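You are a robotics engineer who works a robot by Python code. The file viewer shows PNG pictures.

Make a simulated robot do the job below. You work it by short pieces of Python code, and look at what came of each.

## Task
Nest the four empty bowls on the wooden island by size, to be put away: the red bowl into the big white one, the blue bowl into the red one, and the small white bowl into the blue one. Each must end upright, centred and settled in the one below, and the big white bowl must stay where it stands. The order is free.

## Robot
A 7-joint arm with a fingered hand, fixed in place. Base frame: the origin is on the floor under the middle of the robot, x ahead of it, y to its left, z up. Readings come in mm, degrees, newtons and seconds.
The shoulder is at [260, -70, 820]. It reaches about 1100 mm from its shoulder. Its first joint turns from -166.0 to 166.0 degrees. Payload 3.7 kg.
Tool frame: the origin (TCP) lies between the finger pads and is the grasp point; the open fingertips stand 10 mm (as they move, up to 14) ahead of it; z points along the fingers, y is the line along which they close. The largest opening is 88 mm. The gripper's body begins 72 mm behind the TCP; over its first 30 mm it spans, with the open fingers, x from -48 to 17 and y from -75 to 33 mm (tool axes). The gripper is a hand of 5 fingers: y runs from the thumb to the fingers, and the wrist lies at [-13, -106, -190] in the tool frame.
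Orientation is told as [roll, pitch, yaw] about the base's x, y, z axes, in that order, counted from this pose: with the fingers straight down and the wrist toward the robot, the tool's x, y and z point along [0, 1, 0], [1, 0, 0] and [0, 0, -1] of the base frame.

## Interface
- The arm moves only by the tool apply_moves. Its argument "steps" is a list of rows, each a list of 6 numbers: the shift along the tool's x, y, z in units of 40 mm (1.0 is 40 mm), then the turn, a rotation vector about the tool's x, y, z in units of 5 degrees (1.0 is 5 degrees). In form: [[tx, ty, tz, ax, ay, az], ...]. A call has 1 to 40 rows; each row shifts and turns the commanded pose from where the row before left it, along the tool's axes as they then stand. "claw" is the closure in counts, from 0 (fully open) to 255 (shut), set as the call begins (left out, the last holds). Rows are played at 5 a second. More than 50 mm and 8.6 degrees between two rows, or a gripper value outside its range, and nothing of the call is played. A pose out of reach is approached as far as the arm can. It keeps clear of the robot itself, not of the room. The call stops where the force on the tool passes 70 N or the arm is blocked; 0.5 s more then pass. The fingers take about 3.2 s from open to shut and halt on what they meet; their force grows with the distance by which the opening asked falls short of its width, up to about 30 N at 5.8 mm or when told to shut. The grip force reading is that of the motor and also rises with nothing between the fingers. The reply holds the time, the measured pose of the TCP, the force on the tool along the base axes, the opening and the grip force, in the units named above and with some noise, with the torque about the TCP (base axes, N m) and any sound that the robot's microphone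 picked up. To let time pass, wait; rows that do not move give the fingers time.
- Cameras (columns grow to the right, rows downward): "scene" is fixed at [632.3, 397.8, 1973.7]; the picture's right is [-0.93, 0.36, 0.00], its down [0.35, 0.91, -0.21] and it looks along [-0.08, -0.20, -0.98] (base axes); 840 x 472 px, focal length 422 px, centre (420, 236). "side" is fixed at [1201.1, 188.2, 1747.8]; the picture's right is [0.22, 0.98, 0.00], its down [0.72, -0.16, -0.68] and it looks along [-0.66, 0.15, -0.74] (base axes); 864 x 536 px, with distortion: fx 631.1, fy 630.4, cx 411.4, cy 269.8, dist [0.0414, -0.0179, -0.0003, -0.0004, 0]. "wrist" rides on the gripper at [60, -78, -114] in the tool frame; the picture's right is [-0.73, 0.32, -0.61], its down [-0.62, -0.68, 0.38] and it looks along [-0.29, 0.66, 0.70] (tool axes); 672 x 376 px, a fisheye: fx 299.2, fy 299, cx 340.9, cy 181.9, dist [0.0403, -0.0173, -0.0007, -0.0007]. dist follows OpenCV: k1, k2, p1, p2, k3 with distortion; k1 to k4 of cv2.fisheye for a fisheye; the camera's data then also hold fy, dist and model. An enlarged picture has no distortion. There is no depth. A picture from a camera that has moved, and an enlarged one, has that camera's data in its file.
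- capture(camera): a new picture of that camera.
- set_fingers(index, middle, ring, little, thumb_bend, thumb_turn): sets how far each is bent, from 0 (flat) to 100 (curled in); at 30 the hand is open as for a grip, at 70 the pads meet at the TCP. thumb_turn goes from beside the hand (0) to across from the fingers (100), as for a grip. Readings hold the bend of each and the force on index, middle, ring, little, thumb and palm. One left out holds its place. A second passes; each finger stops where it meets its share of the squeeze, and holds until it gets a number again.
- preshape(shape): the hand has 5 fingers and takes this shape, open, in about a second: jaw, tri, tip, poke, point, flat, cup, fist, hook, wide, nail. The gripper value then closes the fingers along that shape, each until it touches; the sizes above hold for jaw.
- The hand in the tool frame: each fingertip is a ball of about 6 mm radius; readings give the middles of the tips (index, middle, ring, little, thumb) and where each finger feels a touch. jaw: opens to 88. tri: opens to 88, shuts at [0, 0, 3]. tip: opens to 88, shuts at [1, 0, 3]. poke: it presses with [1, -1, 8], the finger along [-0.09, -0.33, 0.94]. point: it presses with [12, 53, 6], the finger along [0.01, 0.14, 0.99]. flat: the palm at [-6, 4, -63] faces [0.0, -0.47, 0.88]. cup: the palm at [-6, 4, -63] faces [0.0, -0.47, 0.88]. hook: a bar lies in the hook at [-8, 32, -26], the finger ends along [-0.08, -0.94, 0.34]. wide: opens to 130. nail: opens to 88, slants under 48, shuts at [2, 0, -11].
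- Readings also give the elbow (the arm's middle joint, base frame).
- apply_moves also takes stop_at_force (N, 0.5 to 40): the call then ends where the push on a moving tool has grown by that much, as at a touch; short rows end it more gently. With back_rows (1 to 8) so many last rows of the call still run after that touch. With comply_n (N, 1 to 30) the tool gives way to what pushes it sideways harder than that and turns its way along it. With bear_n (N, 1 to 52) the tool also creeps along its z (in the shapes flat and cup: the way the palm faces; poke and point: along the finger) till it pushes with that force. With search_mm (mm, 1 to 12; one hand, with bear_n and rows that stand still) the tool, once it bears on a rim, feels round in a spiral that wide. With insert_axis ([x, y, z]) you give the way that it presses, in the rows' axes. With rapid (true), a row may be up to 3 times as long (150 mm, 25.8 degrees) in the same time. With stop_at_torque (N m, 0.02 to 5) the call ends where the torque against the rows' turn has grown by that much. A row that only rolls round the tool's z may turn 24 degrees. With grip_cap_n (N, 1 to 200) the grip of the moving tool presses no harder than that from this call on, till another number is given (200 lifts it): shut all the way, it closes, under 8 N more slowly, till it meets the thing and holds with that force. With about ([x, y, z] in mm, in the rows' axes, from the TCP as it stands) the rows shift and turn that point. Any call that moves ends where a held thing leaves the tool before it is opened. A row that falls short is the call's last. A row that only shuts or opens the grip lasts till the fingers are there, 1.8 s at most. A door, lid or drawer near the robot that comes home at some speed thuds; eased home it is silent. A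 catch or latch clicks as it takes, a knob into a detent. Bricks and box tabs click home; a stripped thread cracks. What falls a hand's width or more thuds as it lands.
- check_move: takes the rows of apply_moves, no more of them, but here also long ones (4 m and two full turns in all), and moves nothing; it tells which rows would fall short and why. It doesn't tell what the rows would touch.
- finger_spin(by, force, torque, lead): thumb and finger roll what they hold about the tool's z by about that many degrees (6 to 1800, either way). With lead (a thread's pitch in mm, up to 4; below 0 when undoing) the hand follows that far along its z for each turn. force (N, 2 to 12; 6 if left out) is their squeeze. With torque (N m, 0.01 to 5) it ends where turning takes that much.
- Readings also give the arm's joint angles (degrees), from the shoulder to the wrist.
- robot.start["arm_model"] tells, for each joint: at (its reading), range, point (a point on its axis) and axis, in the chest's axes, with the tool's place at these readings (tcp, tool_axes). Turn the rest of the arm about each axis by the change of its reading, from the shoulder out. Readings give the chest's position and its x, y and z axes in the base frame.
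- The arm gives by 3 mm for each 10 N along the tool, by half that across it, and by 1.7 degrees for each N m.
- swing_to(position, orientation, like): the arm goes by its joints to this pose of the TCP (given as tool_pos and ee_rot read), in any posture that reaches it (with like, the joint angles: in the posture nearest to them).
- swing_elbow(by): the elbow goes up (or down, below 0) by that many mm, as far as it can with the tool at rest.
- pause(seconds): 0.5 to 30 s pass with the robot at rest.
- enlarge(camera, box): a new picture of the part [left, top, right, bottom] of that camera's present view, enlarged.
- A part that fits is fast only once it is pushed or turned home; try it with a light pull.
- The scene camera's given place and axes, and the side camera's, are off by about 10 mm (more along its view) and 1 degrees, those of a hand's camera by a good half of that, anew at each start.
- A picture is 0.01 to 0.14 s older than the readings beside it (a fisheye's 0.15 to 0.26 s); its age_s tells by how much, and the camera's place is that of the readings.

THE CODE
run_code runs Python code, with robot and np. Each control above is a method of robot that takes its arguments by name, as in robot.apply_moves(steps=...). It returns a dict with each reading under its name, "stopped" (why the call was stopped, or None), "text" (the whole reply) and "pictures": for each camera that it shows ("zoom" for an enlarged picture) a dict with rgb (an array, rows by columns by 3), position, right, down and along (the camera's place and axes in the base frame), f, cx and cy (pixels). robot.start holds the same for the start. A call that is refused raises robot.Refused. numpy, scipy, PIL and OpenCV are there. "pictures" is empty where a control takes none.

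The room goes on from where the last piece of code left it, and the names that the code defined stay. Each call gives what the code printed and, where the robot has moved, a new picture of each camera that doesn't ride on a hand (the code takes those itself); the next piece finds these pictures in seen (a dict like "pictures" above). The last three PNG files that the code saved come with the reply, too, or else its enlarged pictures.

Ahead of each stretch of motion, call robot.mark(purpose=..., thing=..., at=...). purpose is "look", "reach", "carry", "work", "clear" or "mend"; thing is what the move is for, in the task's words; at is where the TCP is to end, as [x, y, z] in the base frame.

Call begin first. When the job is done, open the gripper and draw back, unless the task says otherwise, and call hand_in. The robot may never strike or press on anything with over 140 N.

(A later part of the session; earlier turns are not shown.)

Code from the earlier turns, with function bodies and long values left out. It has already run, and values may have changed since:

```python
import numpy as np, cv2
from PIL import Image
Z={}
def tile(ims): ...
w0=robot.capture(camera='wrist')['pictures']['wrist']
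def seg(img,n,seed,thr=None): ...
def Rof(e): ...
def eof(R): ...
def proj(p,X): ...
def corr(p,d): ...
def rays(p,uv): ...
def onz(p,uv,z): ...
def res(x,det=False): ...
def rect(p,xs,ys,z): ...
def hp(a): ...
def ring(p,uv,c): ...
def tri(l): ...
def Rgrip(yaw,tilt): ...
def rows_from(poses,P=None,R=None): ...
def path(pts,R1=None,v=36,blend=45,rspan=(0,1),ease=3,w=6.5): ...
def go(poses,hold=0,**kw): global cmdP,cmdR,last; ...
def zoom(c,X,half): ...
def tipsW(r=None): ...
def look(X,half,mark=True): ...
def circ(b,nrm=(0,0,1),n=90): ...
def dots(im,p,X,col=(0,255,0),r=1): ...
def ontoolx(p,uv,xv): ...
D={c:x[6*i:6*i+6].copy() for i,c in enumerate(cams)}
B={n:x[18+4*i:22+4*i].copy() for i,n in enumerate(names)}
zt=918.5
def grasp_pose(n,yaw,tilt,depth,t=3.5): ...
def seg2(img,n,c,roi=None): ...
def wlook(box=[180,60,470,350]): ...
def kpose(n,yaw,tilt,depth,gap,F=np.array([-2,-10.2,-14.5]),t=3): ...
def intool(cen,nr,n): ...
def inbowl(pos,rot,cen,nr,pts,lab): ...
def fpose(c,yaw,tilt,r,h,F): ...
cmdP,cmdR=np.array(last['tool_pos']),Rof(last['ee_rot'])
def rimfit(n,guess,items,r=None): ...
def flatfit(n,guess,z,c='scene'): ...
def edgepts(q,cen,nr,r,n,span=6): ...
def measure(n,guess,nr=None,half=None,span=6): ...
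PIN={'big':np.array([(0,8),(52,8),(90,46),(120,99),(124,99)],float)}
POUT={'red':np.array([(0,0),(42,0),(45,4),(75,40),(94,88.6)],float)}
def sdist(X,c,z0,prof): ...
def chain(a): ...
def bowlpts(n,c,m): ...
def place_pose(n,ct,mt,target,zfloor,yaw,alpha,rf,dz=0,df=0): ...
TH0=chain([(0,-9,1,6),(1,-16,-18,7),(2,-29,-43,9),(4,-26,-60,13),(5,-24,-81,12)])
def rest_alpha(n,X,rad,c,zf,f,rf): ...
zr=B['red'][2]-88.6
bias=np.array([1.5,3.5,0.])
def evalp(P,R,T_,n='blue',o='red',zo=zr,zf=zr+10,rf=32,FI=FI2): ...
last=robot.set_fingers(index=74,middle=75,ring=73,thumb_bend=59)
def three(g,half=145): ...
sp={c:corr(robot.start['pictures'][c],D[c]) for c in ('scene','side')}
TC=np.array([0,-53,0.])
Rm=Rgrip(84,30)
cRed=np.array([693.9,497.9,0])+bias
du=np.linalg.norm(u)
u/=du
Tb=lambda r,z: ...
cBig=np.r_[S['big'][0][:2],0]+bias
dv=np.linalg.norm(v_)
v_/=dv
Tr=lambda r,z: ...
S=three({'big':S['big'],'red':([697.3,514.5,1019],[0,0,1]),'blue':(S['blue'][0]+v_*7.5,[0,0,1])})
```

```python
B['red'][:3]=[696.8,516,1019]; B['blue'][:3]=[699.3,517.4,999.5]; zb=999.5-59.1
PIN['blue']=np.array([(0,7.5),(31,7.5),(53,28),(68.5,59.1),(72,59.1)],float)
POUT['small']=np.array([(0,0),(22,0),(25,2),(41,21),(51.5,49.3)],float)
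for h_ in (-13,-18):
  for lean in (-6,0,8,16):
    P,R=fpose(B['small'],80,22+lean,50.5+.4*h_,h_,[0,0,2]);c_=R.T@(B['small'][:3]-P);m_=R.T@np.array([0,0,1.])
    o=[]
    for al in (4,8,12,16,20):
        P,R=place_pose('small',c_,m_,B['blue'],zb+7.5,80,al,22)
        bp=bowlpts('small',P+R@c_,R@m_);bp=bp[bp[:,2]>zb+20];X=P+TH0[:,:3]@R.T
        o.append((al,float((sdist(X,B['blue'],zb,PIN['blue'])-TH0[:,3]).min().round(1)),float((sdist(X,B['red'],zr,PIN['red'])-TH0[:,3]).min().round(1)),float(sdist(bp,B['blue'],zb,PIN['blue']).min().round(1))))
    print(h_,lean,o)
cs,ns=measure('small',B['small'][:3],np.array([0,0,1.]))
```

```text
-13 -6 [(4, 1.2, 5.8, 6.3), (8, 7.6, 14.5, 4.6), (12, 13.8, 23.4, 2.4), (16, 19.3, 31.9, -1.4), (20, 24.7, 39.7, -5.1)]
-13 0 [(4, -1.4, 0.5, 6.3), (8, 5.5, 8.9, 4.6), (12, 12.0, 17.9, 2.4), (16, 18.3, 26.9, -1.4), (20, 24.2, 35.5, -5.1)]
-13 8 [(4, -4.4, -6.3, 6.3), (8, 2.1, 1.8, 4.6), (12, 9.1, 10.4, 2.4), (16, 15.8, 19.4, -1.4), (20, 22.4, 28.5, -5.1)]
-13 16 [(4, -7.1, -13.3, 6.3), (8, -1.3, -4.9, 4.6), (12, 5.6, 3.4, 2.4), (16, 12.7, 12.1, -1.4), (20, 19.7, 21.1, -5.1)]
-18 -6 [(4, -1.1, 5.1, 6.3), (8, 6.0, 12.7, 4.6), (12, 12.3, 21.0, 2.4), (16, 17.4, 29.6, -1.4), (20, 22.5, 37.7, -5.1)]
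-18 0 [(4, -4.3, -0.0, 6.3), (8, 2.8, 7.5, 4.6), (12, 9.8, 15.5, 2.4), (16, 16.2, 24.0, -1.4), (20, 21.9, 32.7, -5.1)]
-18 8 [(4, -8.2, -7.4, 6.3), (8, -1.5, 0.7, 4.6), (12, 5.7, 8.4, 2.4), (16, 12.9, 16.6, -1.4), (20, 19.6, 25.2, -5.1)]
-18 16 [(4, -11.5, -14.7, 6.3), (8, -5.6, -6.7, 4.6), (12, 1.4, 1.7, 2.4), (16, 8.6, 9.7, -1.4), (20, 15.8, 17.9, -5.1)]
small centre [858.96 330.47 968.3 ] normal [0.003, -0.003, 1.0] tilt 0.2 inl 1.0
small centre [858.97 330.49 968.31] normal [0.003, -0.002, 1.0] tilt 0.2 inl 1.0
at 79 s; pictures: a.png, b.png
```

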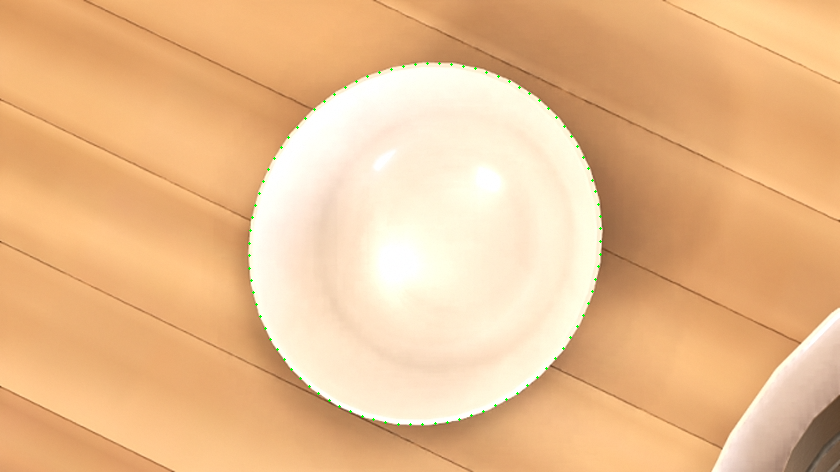

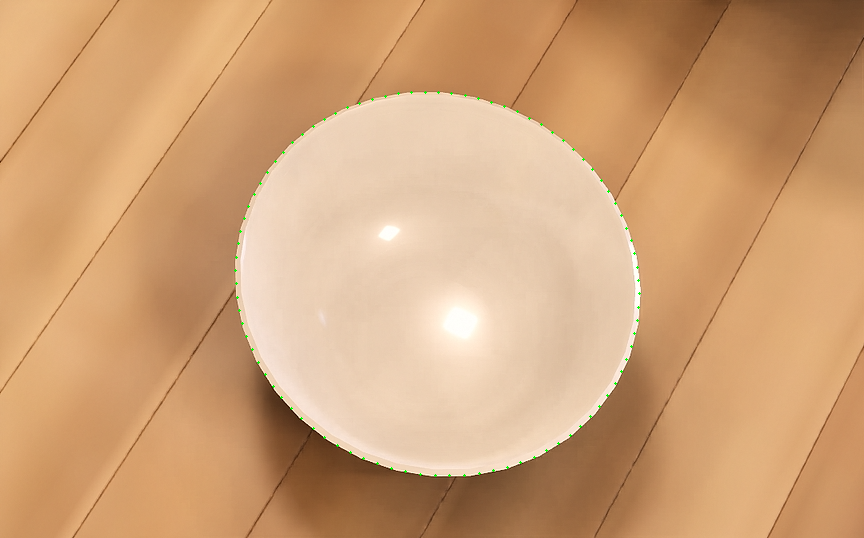

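```python
j1=tri([(sp['scene'],(180,306)),(corr(Z['wrist','red'],D['wrist']),(603,452))]); j2=tri([(sp['scene'],(233,206)),(sp['side'],(175,477))]); print(j1,j2)
cS=B['small'][:3]+[1,2,0]
Pg,Rg=fpose(cS,80,25,42.5,-19.5,[0,-1.5,2.5]); print(Pg)
if min(j1[0][0],j2[0][0])>930:
    robot.mark(purpose='clear',thing='red bowl',at=(cmdP-v_*40+[0,0,45]).tolist())
    go(path([cmdP-v_*40+[0,0,45]],v=22,ease=2))
    robot.mark(purpose='reach',thing='small white bowl',at=Pg.tolist())
    robot.preshape(shape='tri')
    go(path([np.r_[(Pg-Rg[:,2]*80)[:2],1085],Pg-Rg[:,2]*55],Rg,v=36,blend=55,rspan=(0,.8)),claw=160)
    S=three({'big':(B['big'][:3],[0,0,1]),'red':(B['red'][:3],[0,0,1]),'blue':(B['blue'][:3],[0,0,1])})
    wz7=wlook([200,100,420,320]);q=corr(wz7,D['wrist']);im=wz7['rgb'].copy();dots(im,q,circ(np.r_[cS,54.3]));dots(im,q,tipsW(),r=2);Image.fromarray(im).save('w.png')
```

```text
(array([1088.47,  175.87, 1064.52]), [1.9, 1.9]) (array([ 894.46,   31.  , 1155.25]), [9.7, 9.7])
[852.59 291.05 951.26]
at 79 s; pictures: none, as the robot has not moved
```

```python
pa=robot.enlarge(camera='scene',box=[110,160,290,310])['pictures']['zoom']
pb=robot.enlarge(camera='side',box=[60,420,300,536])['pictures']['zoom']
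Image.fromarray(pa['rgb']).save('a.png');Image.fromarray(pb['rgb']).save('b.png')
Image.fromarray(w0['rgb'][:130,220:420]).resize((1000,650),Image.LANCZOS).save('w.png')
for u_ in [(182,178),(233,206),(196,283),(133,250)]:
    print(u_,tri([(sp['scene'],u_),(sp['side'],(175,477))]))
```

```text
(182, 178) (array([ 934.41,   28.8 , 1258.64]), [22.3, 22.3])
(233, 206) (array([ 894.46,   31.  , 1155.25]), [9.7, 9.7])
(196, 283) (array([ 958.77,  126.7 , 1269.97]), [69.4, 69.4])
(133, 250) (array([ 995.34,  106.08, 1343.42]), [29.2, 29.2])
at 79 s; pictures: a.png, b.png, w.png
```

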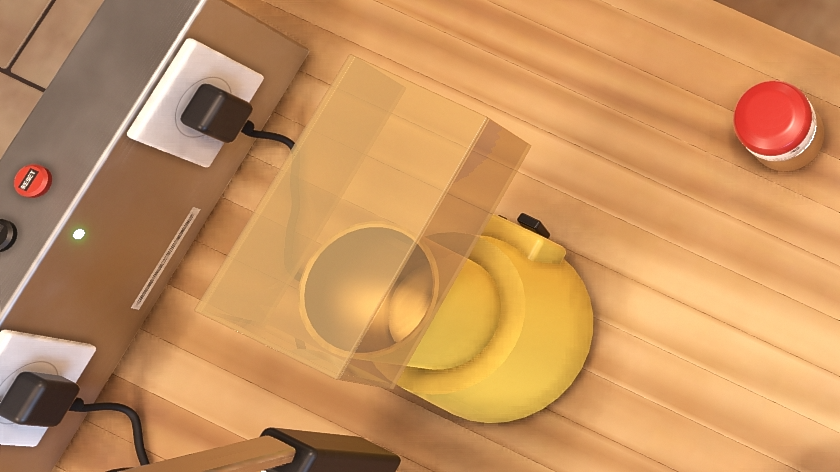

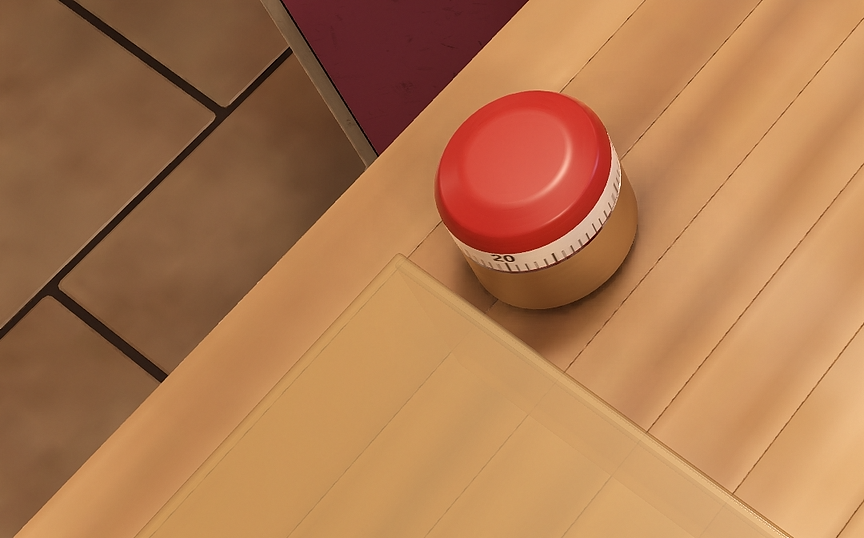

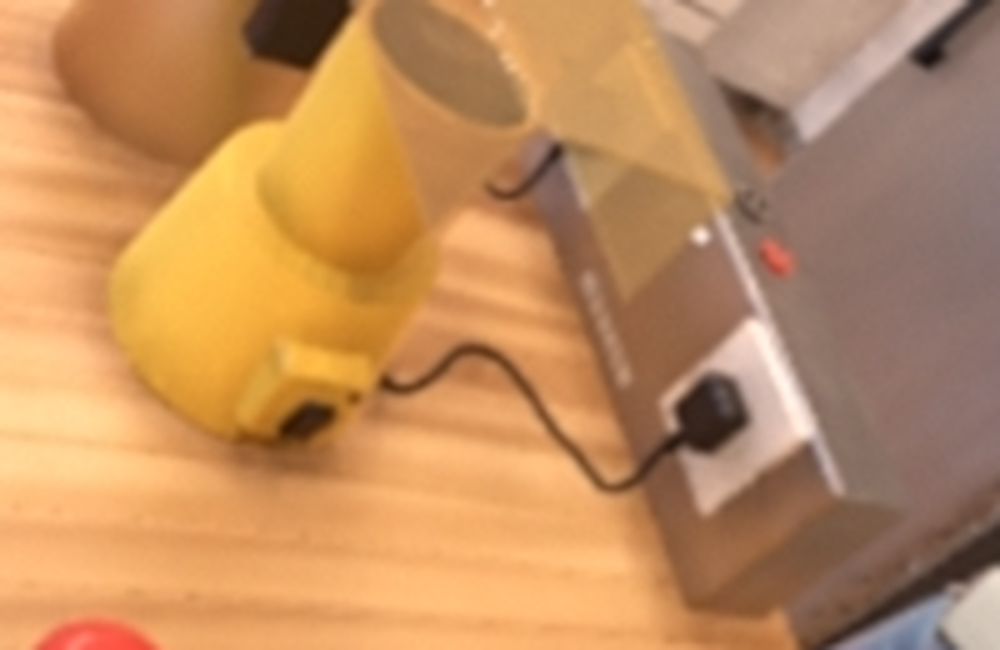

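```python
qa,qb=corr(pa,D['scene']),corr(pb,D['side'])
X,e=tri([(qa,(488,116)),(qb,(399,254))]);print(X,e)
top=onz(qa,[[488,116],[352,55],[198,313],[338,379]],X[2]);print(top)
hood=np.vstack([np.linspace(a,b,20)-[0,0,dz] for a,b in zip(top,np.roll(top,1,0)) for dz in range(0,101,20)])
for yaw in (80,65,55):
    Pg,Rg=fpose(cS,yaw,25,42.5,-19.5,[0,-1.5,2.5])
    print(yaw,[int(np.linalg.norm(hood-(p+Rg@np.array([-13,-106,-190])),axis=1).min()) for p in (Pg,Pg-Rg[:,2]*55,np.r_[(Pg-Rg[:,2]*80)[:2],1085])])
```

```text
[ 901.31   28.36 1184.49] [0.0, 0.0]
[[ 901.31   28.39 1184.49]
 [ 970.98  -39.69 1184.49]
 [1095.48   88.3  1184.49]
 [1025.97  156.09 1184.49]]
80 [108, 95, 94]
65 [158, 154, 155]
55 [195, 196, 199]
at 79 s; pictures: none, as the robot has not moved
```

```python
Pg,Rg=fpose(cS,62,25,42.5,-19.5,[0,-1.5,2.5]); print(Pg)
robot.mark(purpose='clear',thing='red bowl',at=(cmdP-v_*40+[0,0,45]).tolist())
go(path([cmdP-v_*40+[0,0,45]],v=22,ease=2))
robot.mark(purpose='reach',thing='small white bowl',at=Pg.tolist())
robot.preshape(shape='tri')
go(path([np.r_[(Pg-Rg[:,2]*80)[:2],1085],Pg-Rg[:,2]*55],Rg,v=36,blend=55,rspan=(0,.7)),claw=160)
S=three({'big':(B['big'][:3],[0,0,1]),'red':(B['red'][:3],[0,0,1]),'blue':(B['blue'][:3],[0,0,1])})
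wz7=wlook([200,100,420,320]);q=corr(wz7,D['wrist']);im=wz7['rgb'].copy();dots(im,q,circ(np.r_[cS,54.3]));dots(im,q,tipsW(),r=2);Image.fromarray(im).save('w.png')
```

```text
[840.11 295.35 951.26]
clock: 80.5
tool_pos: [717.3, 614.0, 1085.1]
ee_rot: [-0.2, -29.7, 84.3]
wrist_force: [0.6, 0.3, -0.2]
torque: [0.02, -0.02, -0.05]
gripper_width: 87.6
grasp_force: 0.2
shape: jaw
bend: [30.0, 30.0, 30.0, 30.0, 30.0, 97.0]
finger forces: [0.1, 0.0, 0.0, 0.1, 0.0, 0.1]
fingertips: [[6.1, 49.6, 2.7], [-8.7, 50.2, 3.3], [-22.8, 49.7, -0.5], [-36.4, 48.1, -15.6], [-0.8, -49.6, 1.2]]
joint angles: [-79.7, 37.5, -58.1, 70.1, 95.0, 59.6, -77.8]
elbow: [350.6, 220.7, 1180.6]
joints allow a turn about the tool's z of: [130.0, -60.0]
chest position: [260.6, -0.2, 818.9]
chest axes: [[1.0, 0.0, -0.001], [0.0, 1.0, -0.0008], [0.001, 0.0008, 1.0]]
cmd [ 717.62  611.92 1086.9 ] [  0. -30.  84.]
clock: 84.7
tool_pos: [830.1, 275.6, 1002.9]
ee_rot: [-0.1, -25.1, 62.1]
wrist_force: [0.2, -0.6, 0.6]
torque: [0.0, 0.01, -0.01]
gripper_width: 31.5
grasp_force: 0.0
shape: tri
bend: [55.0, 55.0, 95.0, 96.0, 55.0, 100.0]
finger forces: [0.0, 0.1, 0.1, 0.1, 0.0, 0.0]
fingertips: [[8.3, 22.0, 4.0], [-6.6, 22.3, 3.6], [-20.4, -6.1, -46.8], [-30.9, -7.0, -51.8], [0.0, -23.7, 2.4]]
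joint angles: [-73.4, 24.2, -69.0, 103.1, 93.2, 58.8, -98.3]
elbow: [356.9, 113.5, 1239.2]
joints allow a turn about the tool's z of: [230.0, -110.0]
chest position: [260.7, -0.7, 818.9]
chest axes: [[1.0, -0.0001, -0.0011], [0.0001, 1.0, -0.0003], [0.0011, 0.0003, 1.0]]
cmd [ 829.2   274.82 1001.1 ] [  0. -25.  62.]
big centre [ 698.57  515.05 1018.04] normal [-0.002, -0.002, 1.0] tilt 0.2 inl 0.95
   foot [ 0.38 -0.12  0.74]
red centre [ 696.92  515.97 1019.05] normal [-0.003, -0.004, 1.0] tilt 0.3 inl 0.76
   foot [-1.16  0.96 11.96]
blue centre [699.49 517.25 999.62] normal [-0.001, -0.002, 1.0] tilt 0.2 inl 0.99
   foot [ 1.2   1.99 22.02]
at 85 s; pictures: scene, side, a.png, b.png, w.png
```

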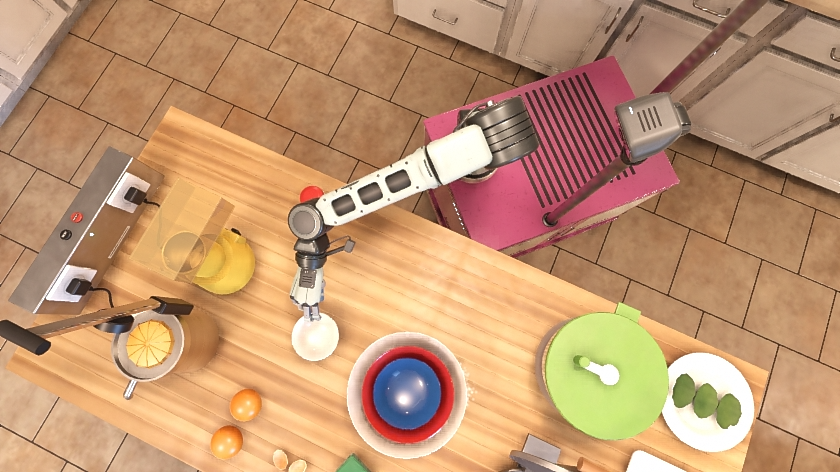

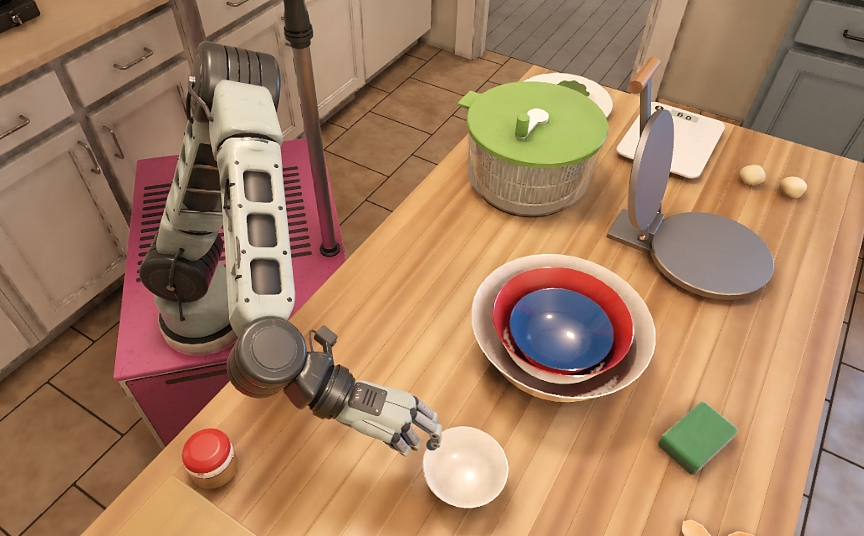

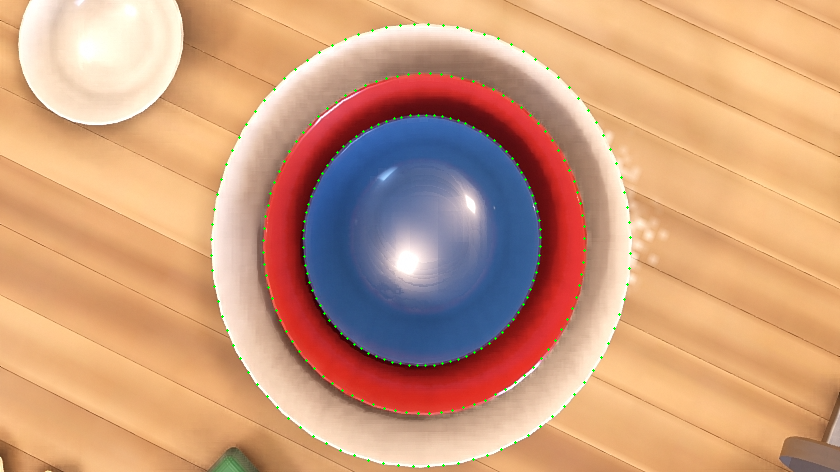

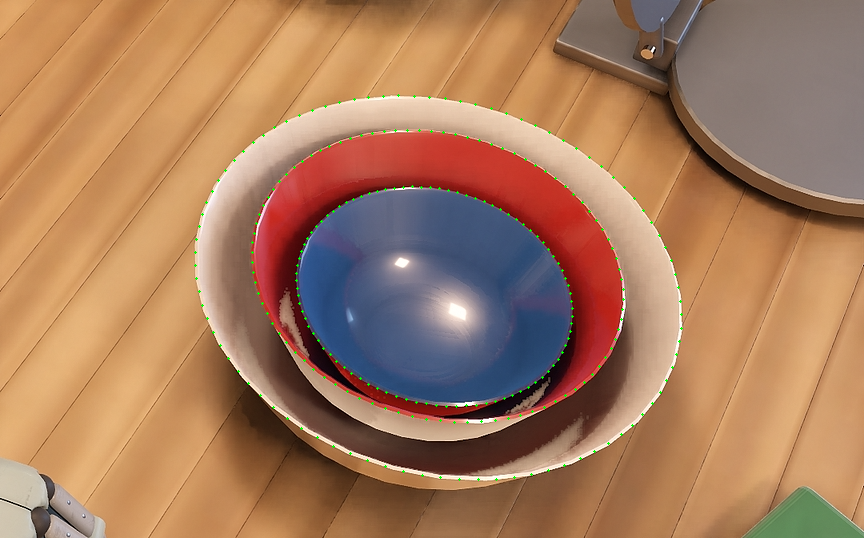

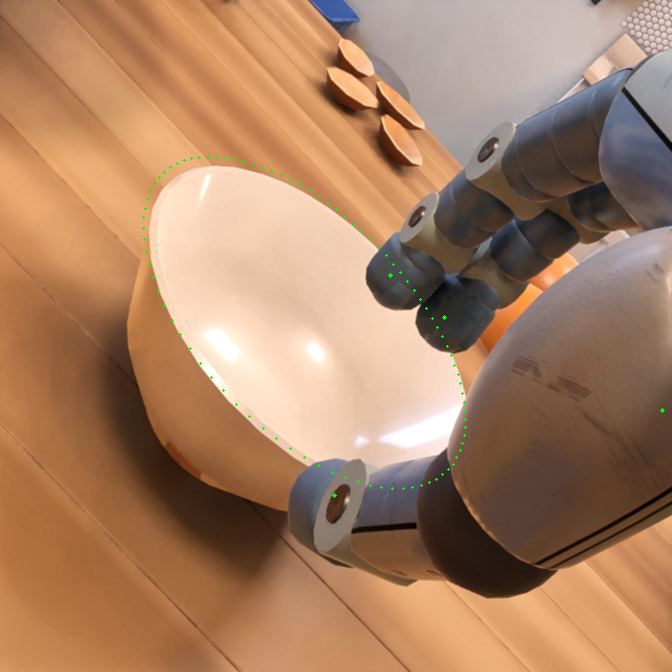

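```python
B['red'][:3]=S['red'][0];B['blue'][:3]=S['blue'][0]
off=np.array(last['tool_pos'])-cmdP
go(path([Pg-off-Rg[:,0]*1.5],Rg,v=16,ease=2),claw=185)
if not last['stopped'] and max(last['finger forces'])<1:
    go([],hold=3,claw=255)
cen,nr=measure('small',B['small'][:3],np.array([0,0,1.]),half=90); intool(cen,nr,'small')
wz7=wlook([200,100,420,320])
```

```text
clock: 86.1
tool_pos: [840.1, 294.5, 949.3]
ee_rot: [-0.1, -25.1, 62.1]
wrist_force: [1.0, -0.1, 0.2]
torque: [0.03, 0.0, 0.01]
gripper_width: 22.8
grasp_force: 0.0
shape: tri
bend: [59.0, 59.0, 95.0, 96.0, 60.0, 100.0]
finger forces: [0.1, 0.0, 0.1, 0.1, 0.0, 0.0]
fingertips: [[6.9, 18.3, 3.0], [-7.1, 17.6, 3.6], [-20.4, -6.1, -46.8], [-30.9, -7.0, -51.8], [-0.3, -18.9, 3.1]]
joint angles: [-70.5, 29.0, -65.2, 104.9, 100.2, 59.1, -104.0]
elbow: [376.7, 146.9, 1218.7]
joints allow a turn about the tool's z of: [230.0, -110.0]
chest position: [260.7, -0.6, 818.9]
chest axes: [[1.0, -0.0001, -0.0011], [0.0001, 1.0, -0.0004], [0.0011, 0.0004, 1.0]]
cmd [840.53 293.86 949.46] [  0. -25.  62.]
clock: 88.1
tool_pos: [840.2, 294.4, 949.6]
ee_rot: [-0.1, -25.1, 62.1]
wrist_force: [0.6, 0.3, -0.1]
mean force: [0.18, -0.1, 0.34]
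torque: [-0.01, -0.03, -0.01]
gripper_width: 0.1
grasp_force: 30.3
shape: tri
bend: [70.0, 71.0, 99.0, 100.0, 71.0, 100.0]
finger forces: [15.8, 13.2, 0.0, 0.1, 28.3, 0.1]
fingertips: [[7.3, 6.3, 2.7], [-6.8, 4.4, 3.1], [-21.5, -5.7, -51.4], [-30.3, -5.8, -56.3], [1.2, -6.4, 2.0]]
touch: [[6.5, 3.7, 2.6], [-8.2, 1.3, 3.3], -, -, [0.2, -2.4, 1.5]]
joint angles: [-70.6, 29.0, -65.2, 104.9, 100.3, 59.1, -104.0]
elbow: [376.7, 146.9, 1218.7]
joints allow a turn about the tool's z of: [230.0, -110.0]
chest position: [260.7, -0.6, 818.9]
chest axes: [[1.0, 0.0, -0.0011], [0.0, 1.0, -0.0004], [0.0011, 0.0004, 1.0]]
cmd [840.53 293.86 949.46] [  0. -25.  62.]
small centre [858.62 331.08 968.36] normal [0.004, 0.004, 1.0] tilt 0.3 inl 0.89
small centre [858.63 331.09 968.38] normal [0.005, 0.007, 1.0] tilt 0.5 inl 0.91
in tool: centre [ 0.88 45.14  0.4 ] normal [-0.003, 0.432, -0.902] rim at x=0 [ -0.02  -3.86 -23.06]
at 88 s; pictures: scene, side, a.png, b.png, w.png
```

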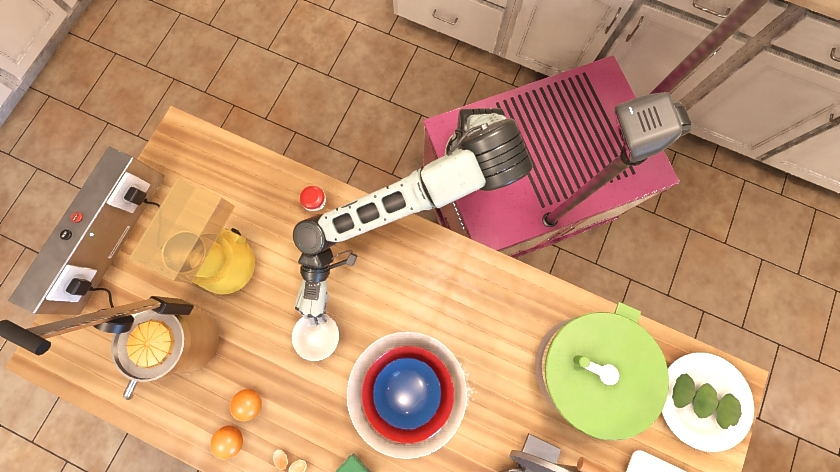

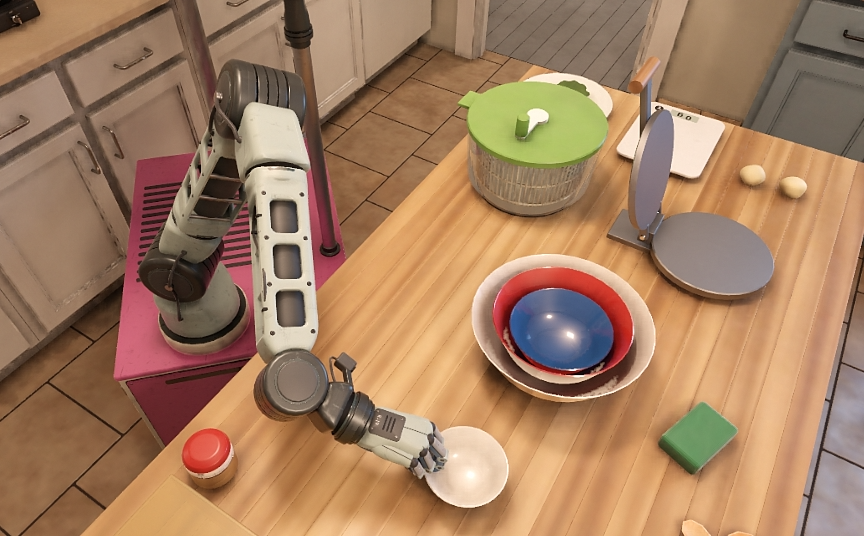

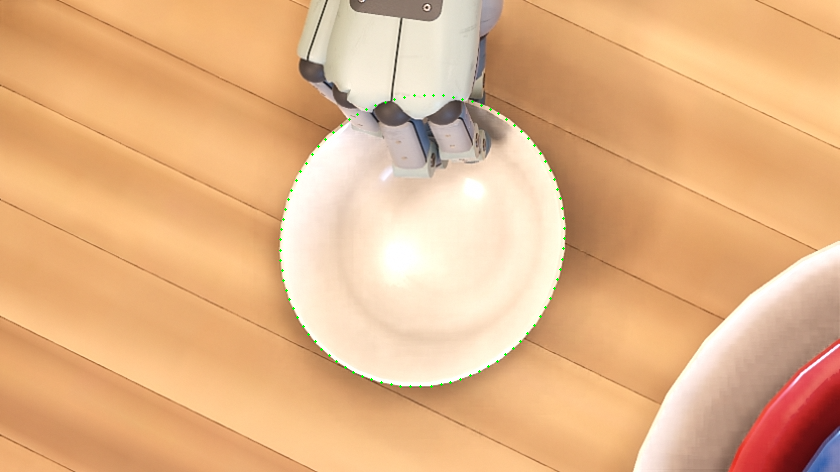

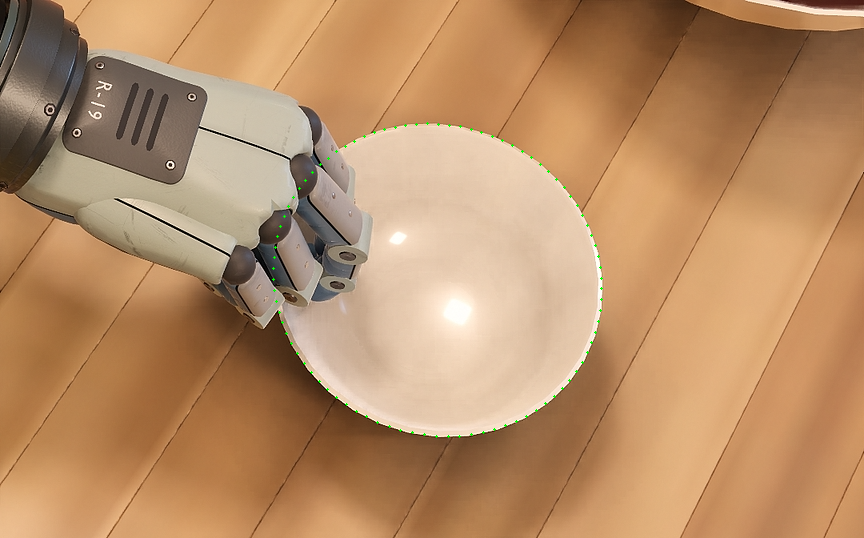

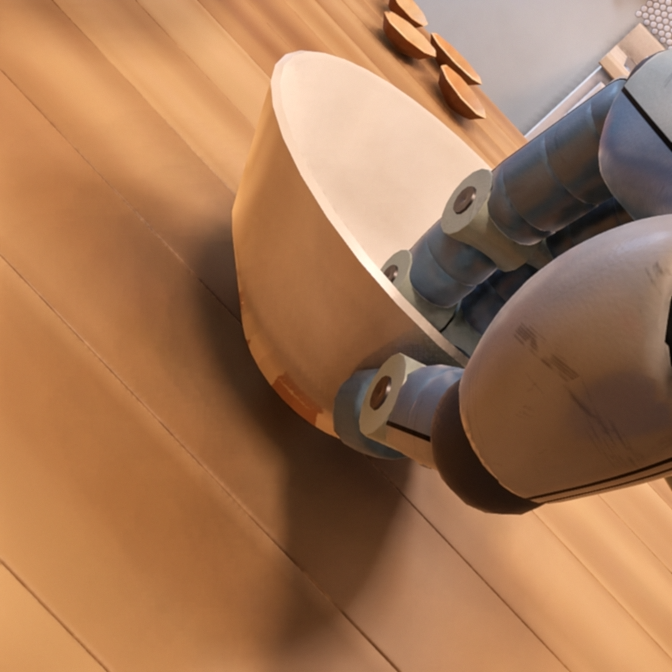

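```python
robot.mark(purpose='carry',thing='small white bowl',at=[686,486,992])
go(path([cmdP+[0,0,35]],v=10,ease=3),hold=2)
cen,nr=measure('small',cen+[1,2,30],np.array([.04,.08,1.]),half=90,span=9)
cen,nr=measure('small',cen,nr,half=90,span=4); ct,mt=intool(cen,nr,'small')
print('lowest',cen[2]-49.3*nr[2]-22*np.hypot(*nr[:2])-zt)
wz7=wlook([200,100,420,320])
```

```text
clock: 89.9
tool_pos: [839.0, 293.1, 983.9]
ee_rot: [0.0, -25.0, 62.2]
wrist_force: [-0.4, -0.3, -1.2]
mean force: [0.05, 0.03, -1.04]
torque: [-0.07, 0.04, 0.02]
gripper_width: 0.1
grasp_force: 30.1
shape: tri
bend: [70.0, 70.0, 100.0, 100.0, 72.0, 100.0]
finger forces: [15.3, 14.5, 0.1, 0.0, 29.7, 0.1]
fingertips: [[8.1, 6.3, 3.5], [-6.1, 5.1, 4.6], [-21.2, -5.4, -54.7], [-31.0, -5.4, -59.9], [0.2, -3.8, 2.0]]
touch: [[7.9, 2.8, 3.2], [-9.5, 2.2, 2.5], -, -, [-0.1, -0.5, 2.9]]
joint angles: [-72.0, 27.3, -67.2, 102.1, 96.1, 58.9, -99.0]
elbow: [363.1, 137.6, 1226.9]
joints allow a turn about the tool's z of: [230.0, -120.0]
chest position: [260.7, -0.6, 818.9]
chest axes: [[1.0, 0.0, -0.0011], [0.0, 1.0, -0.0003], [0.0011, 0.0003, 1.0]]
cmd [840.53 293.86 984.46] [  0. -25.  62.]
small centre [857.19 334.43 993.23] normal [0.094, 0.199, 0.976] tilt 12.7 inl 0.83
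small centre [857.18 334.44 993.2 ] normal [0.094, 0.198, 0.976] tilt 12.7 inl 0.86
small centre [857.17 334.46 993.13] normal [0.095, 0.198, 0.976] tilt 12.7 inl 0.86
small centre [857.18 334.46 993.13] normal [0.094, 0.197, 0.976] tilt 12.6 inl 0.86
in tool: centre [ 3.21 44.74 10.68] normal [0.009, 0.61, -0.792] rim at x=0 [  0.09   1.79 -22.44]
lowest 21.71862688632075
at 90 s; pictures: scene, side, a.png, b.png, w.png
```

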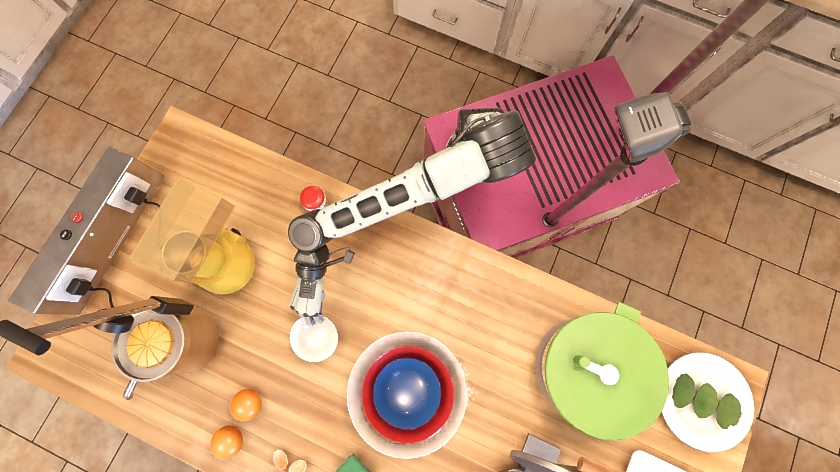

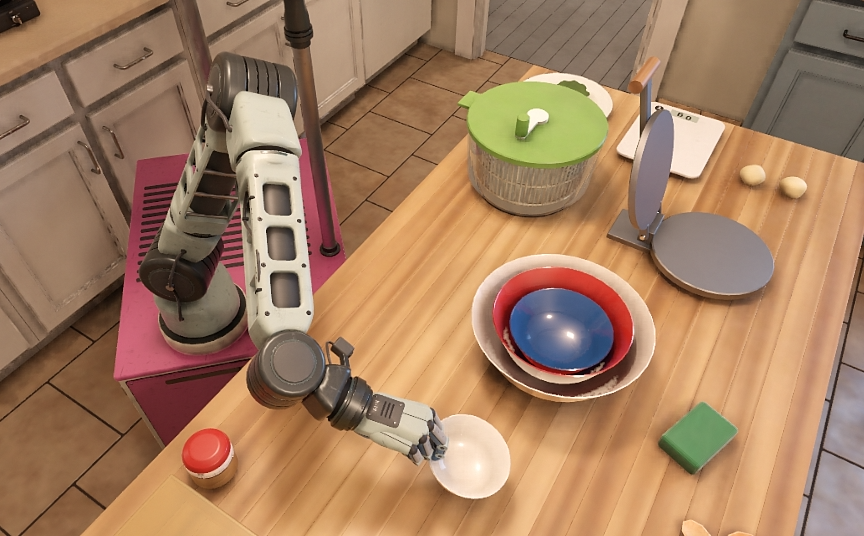

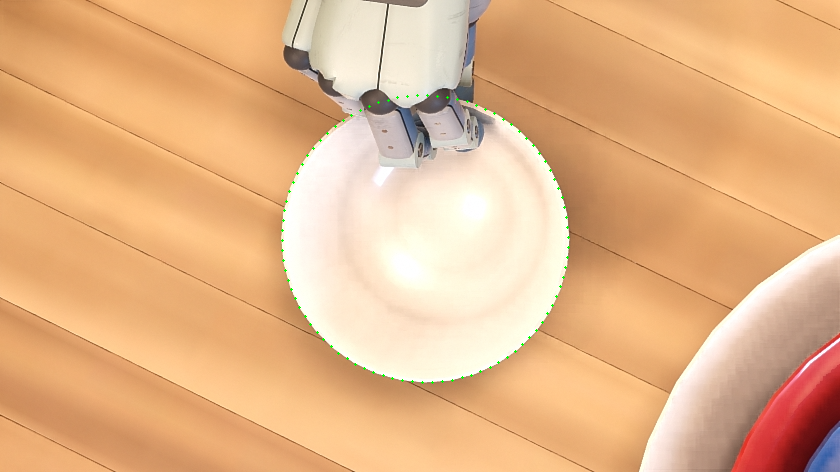

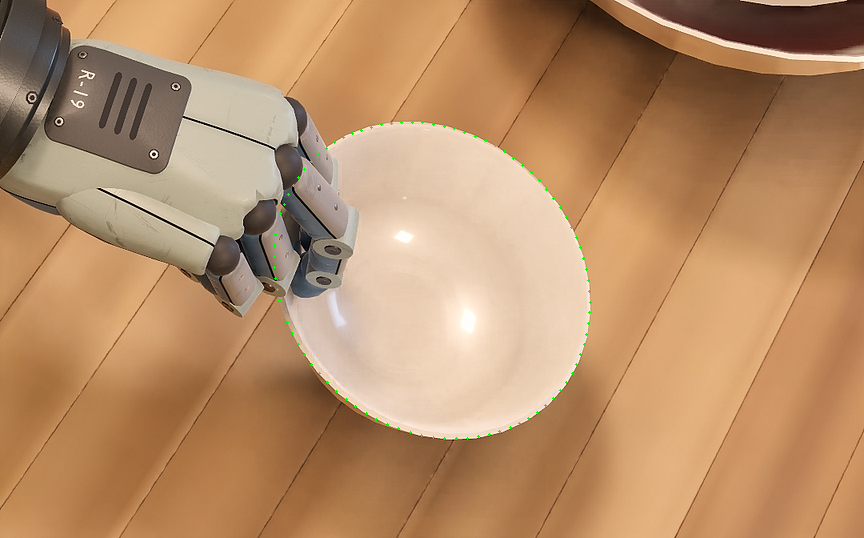

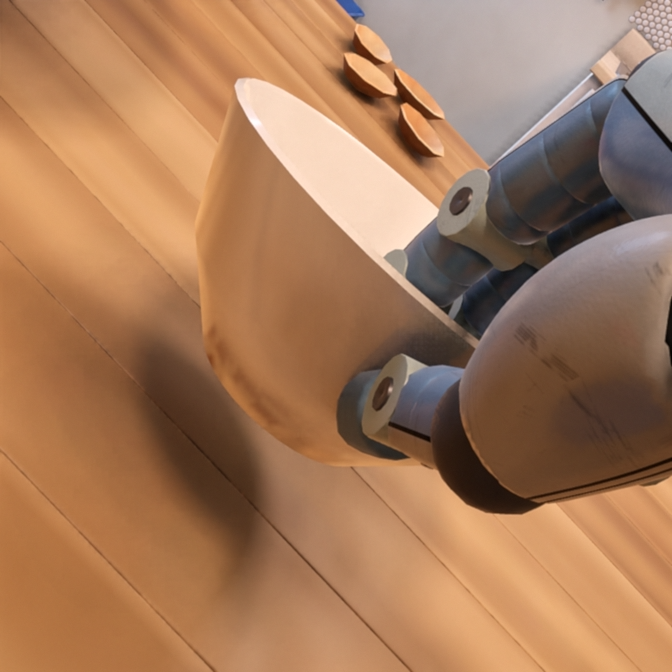

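```python
THS=chain([(0,-7,1,6),(1,-15.5,-18,7),(2,-28.5,-43,9),(4,-26,-60,13),(5,-24,-81,12)])
def clr(P,R,T_=THS,bi=np.zeros(3)):
    bp=bowlpts('small',P+R@ct,R@mt);bp=bp[bp[:,2]>zb+20];X=P+T_[:,:3]@R.T
    return [float((sdist(X,B[o][:3]+bi,z_,PIN[o])-T_[:,3]).min().round(1)) for o,z_ in (('blue',zb),('red',zr),('big',zt))]+[float(sdist(bp,B[o],z_,PIN[o]).min().round(1)) for o,z_ in (('blue',zb),('red',zr),('big',zt))]
for al in (11,12,13,14,15,16):
    P,R=place_pose('small',ct,mt,B['blue'],zb+7.5,72,al,22); print(al,P,eof(R),clr(P,R))
Pp,Rp=place_pose('small',ct,mt,B['blue'],zb+7.5,72,14,22)
robot.mark(purpose='carry',thing='small white bowl',at=Pp.tolist())
ps=path([[825,310,1075],np.r_[Pp[:2],1090],Pp+[0,0,35]],Rp,v=26,blend=45,rspan=(0.1,.8),ease=4)
cl=np.array([clr(p,r) for p,r in ps]);print(cl.min(0))
if cl.min()>12:
    go(ps,hold=2)
    Rl=Rof(last['ee_rot']);Pl=np.array(last['tool_pos'])
    cen,nr=measure('small',Pl+Rl@ct,Rl@mt,span=7,half=110); ct,mt=intool(cen,nr,'small')
    wz7=wlook([180,80,450,350])
```

```text
11 [688.64 483.88 989.99] [ -0.3  -26.63  67.97] [-1.1, 0.7, 27.2, 3.1, 12.2, 30.0]
12 [688.87 484.59 990.98] [ -0.38 -25.63  68.01] [0.7, 2.8, 29.4, 2.4, 11.7, 29.7]
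13 [689.11 485.31 991.96] [ -0.46 -24.64  68.04] [2.5, 4.9, 31.6, 1.4, 11.2, 29.2]
14 [689.35 486.05 992.92] [ -0.53 -23.64  68.07] [4.3, 6.9, 33.6, 0.5, 10.8, 28.8]
15 [689.6  486.81 993.87] [ -0.61 -22.64  68.1 ] [6.1, 9.0, 35.6, -0.5, 10.3, 28.3]
16 [689.85 487.58 994.81] [ -0.68 -21.64  68.13] [8.0, 11.0, 37.5, -1.4, 9.8, 27.8]
[32.  31.1 51.7 18.6 19.6 18.8]
clock: 93.8
tool_pos: [686.7, 487.2, 1026.3]
ee_rot: [-0.6, -23.4, 68.1]
wrist_force: [0.4, -0.1, -1.5]
mean force: [0.15, -0.2, -2.1]
torque: [-0.05, 0.03, -0.04]
gripper_width: 0.1
grasp_force: 30.5
shape: tri
bend: [70.0, 70.0, 100.0, 100.0, 71.0, 100.0]
finger forces: [15.2, 14.3, 0.0, 0.0, 29.1, 0.0]
fingertips: [[8.5, 5.3, 2.7], [-6.1, 5.1, 4.6], [-20.8, -3.5, -54.3], [-31.0, -5.4, -59.9], [0.2, -4.6, 1.4]]
touch: [[8.4, 3.2, 3.3], [-9.2, 1.6, 3.1], -, -, [0.4, -1.7, 3.2]]
joint angles: [-99.0, 24.6, -69.8, 98.6, 87.6, 42.1, -82.2]
elbow: [266.3, 141.4, 1236.9]
joints allow a turn about the tool's z of: [30.0, -140.0]
chest position: [260.6, -0.4, 818.9]
chest axes: [[1.0, 0.0001, -0.0009], [-0.0001, 1.0, -0.0006], [0.0009, 0.0006, 1.0]]
cmd [ 689.35  486.05 1027.92] [ -0.53 -23.64  68.07]
small centre [ 700.62  527.72 1032.69] normal [0.085, 0.25, 0.965] tilt 15.3 inl 0.87
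small centre [ 700.6   527.71 1032.7 ] normal [0.085, 0.249, 0.965] tilt 15.3 inl 0.91
in tool: centre [ 2.32 41.79 11.09] normal [0.006, 0.624, -0.781] rim at x=0 [  0.14  -0.6  -22.82]
at 94 s; pictures: scene, side, a.png, b.png, w.png
```

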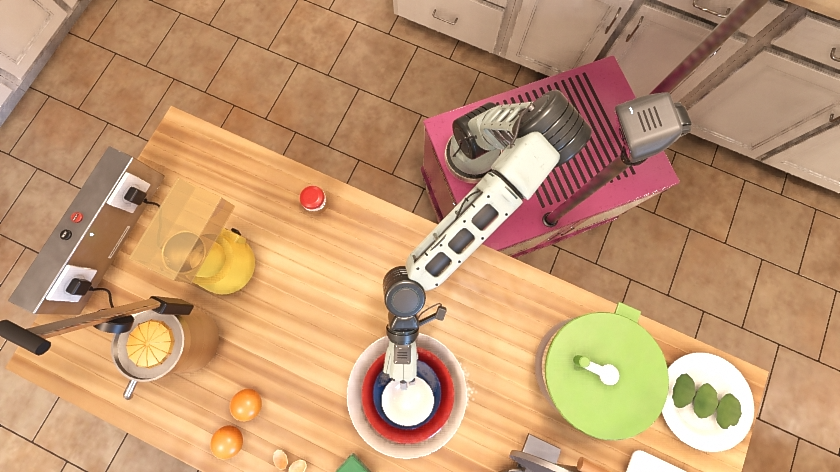

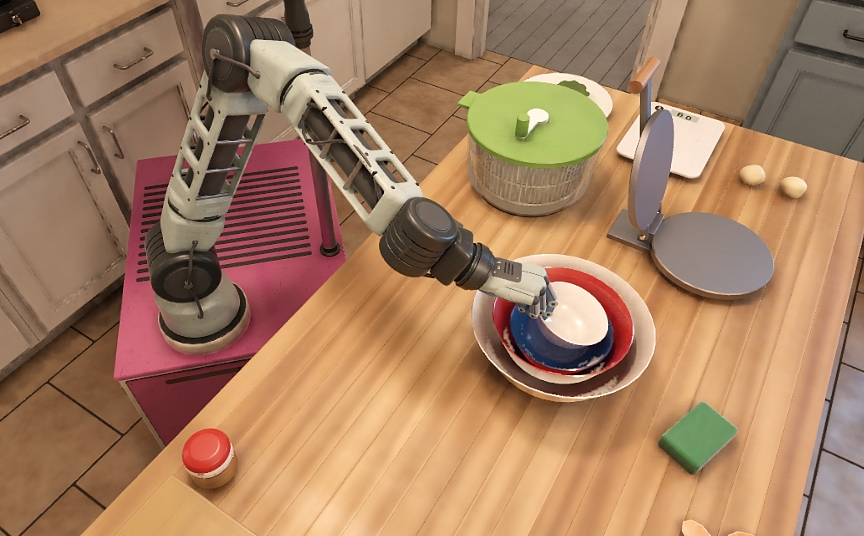

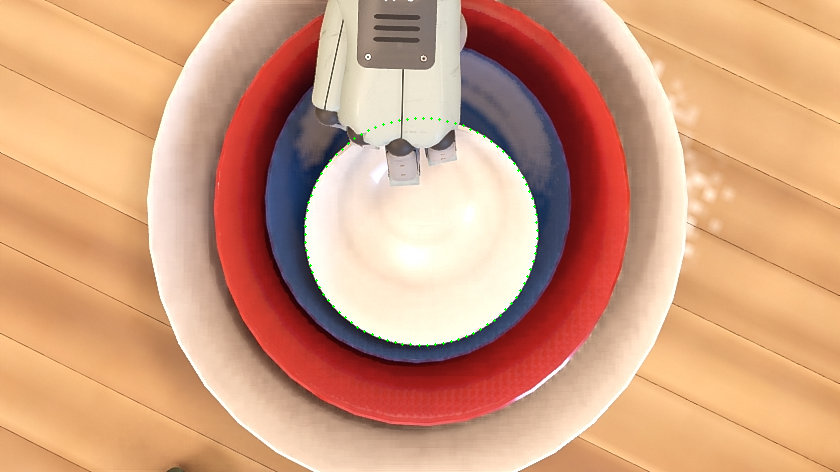

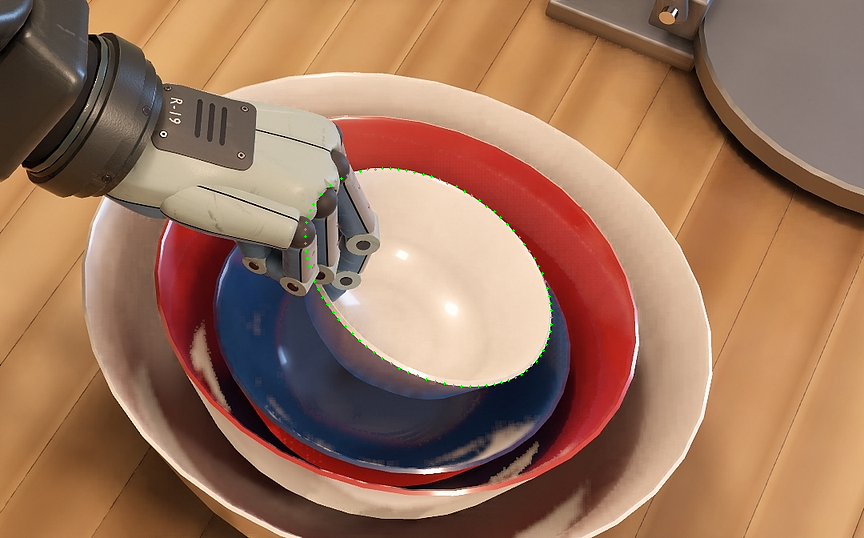

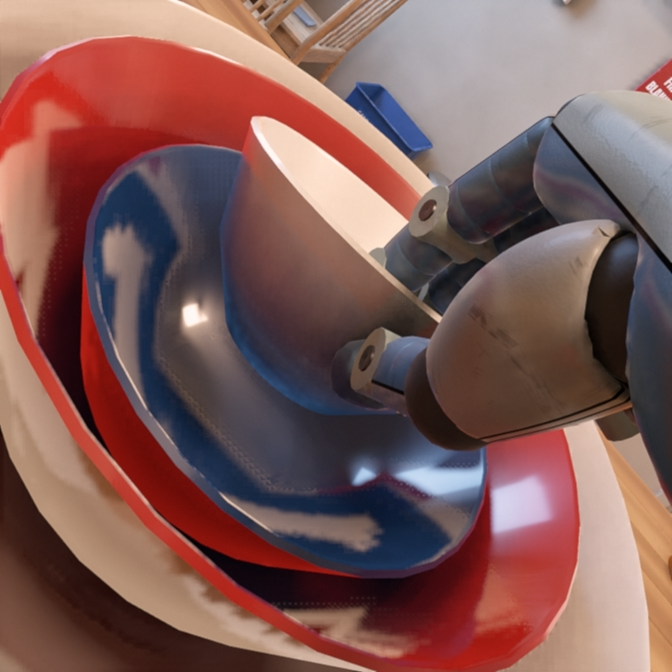

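```python
Pp,Rp=place_pose('small',ct,mt,B['blue'],zb+7.5,72,15,22,df=-1.5)
off=Pl-cmdP; print(Pp,clr(Pp,Rp,bi=bias))
robot.mark(purpose='carry',thing='small white bowl',at=Pp.tolist())
go(path([Pp-off+[0,0,10],Pp-off+[0,0,-1.5]],Rp,v=4.5,ease=2,blend=8,rspan=(0,.6)),stop_at_force=1.8)
Rl=Rof(last['ee_rot']);Pl=np.array(last['tool_pos'])
cen,nr=measure('small',Pl+Rl@ct,Rl@mt,span=5,half=110); intool(cen,nr,'small')
print('foot',cen-49.3*nr-B['blue'][:3],'lowest',cen[2]-49.3*nr[2]-22*np.hypot(*nr[:2])-zb)
wz7=wlook([180,80,450,350])
```

```text
[689.97 487.97 994.62] [4.7, 6.1, 32.8, 0.9, 11.3, 29.3]
clock: 96.6
tool_pos: [691.5, 487.1, 992.6]
ee_rot: [-0.7, -23.8, 69.3]
wrist_force: [-0.7, 0.5, 0.6]
torque: [0.01, -0.01, 0.03]
gripper_width: 0.1
grasp_force: 30.2
shape: tri
bend: [70.0, 70.0, 100.0, 100.0, 71.0, 100.0]
finger forces: [15.2, 14.8, 0.0, 0.0, 29.5, 0.0]
fingertips: [[7.4, 4.9, 3.0], [-7.1, 4.0, 3.1], [-20.8, -3.5, -54.3], [-31.0, -5.4, -59.9], [0.2, -4.6, 1.4]]
touch: [[6.8, 1.8, 2.9], [-9.5, 2.1, 2.6], -, -, [-0.2, -2.3, 2.9]]
joint angles: [-96.4, 26.2, -67.4, 101.2, 93.8, 43.1, -89.3]
elbow: [273.3, 152.6, 1230.8]
joints allow a turn about the tool's z of: [40.0, -130.0]
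chest position: [260.6, -0.4, 818.9]
chest axes: [[1.0, 0.0, -0.0009], [0.0, 1.0, -0.0006], [0.0009, 0.0006, 1.0]]
cmd [692.62 486.83 994.74] [ -0.56 -23.66  69.03]
small centre [ 703.82  527.36 1004.06] normal [0.056, 0.163, 0.985] tilt 9.9 inl 0.86
small centre [ 703.82  527.33 1004.11] normal [0.057, 0.164, 0.985] tilt 10.0 inl 0.93
in tool: centre [ 2.78 43.06  6.38] normal [-0.005, 0.556, -0.831] rim at x=0 [  0.09  -2.06 -23.77]
foot [  1.53   2.01 -44.07] lowest 11.340969117441091
at 97 s; pictures: scene, side, a.png, b.png, w.png
```

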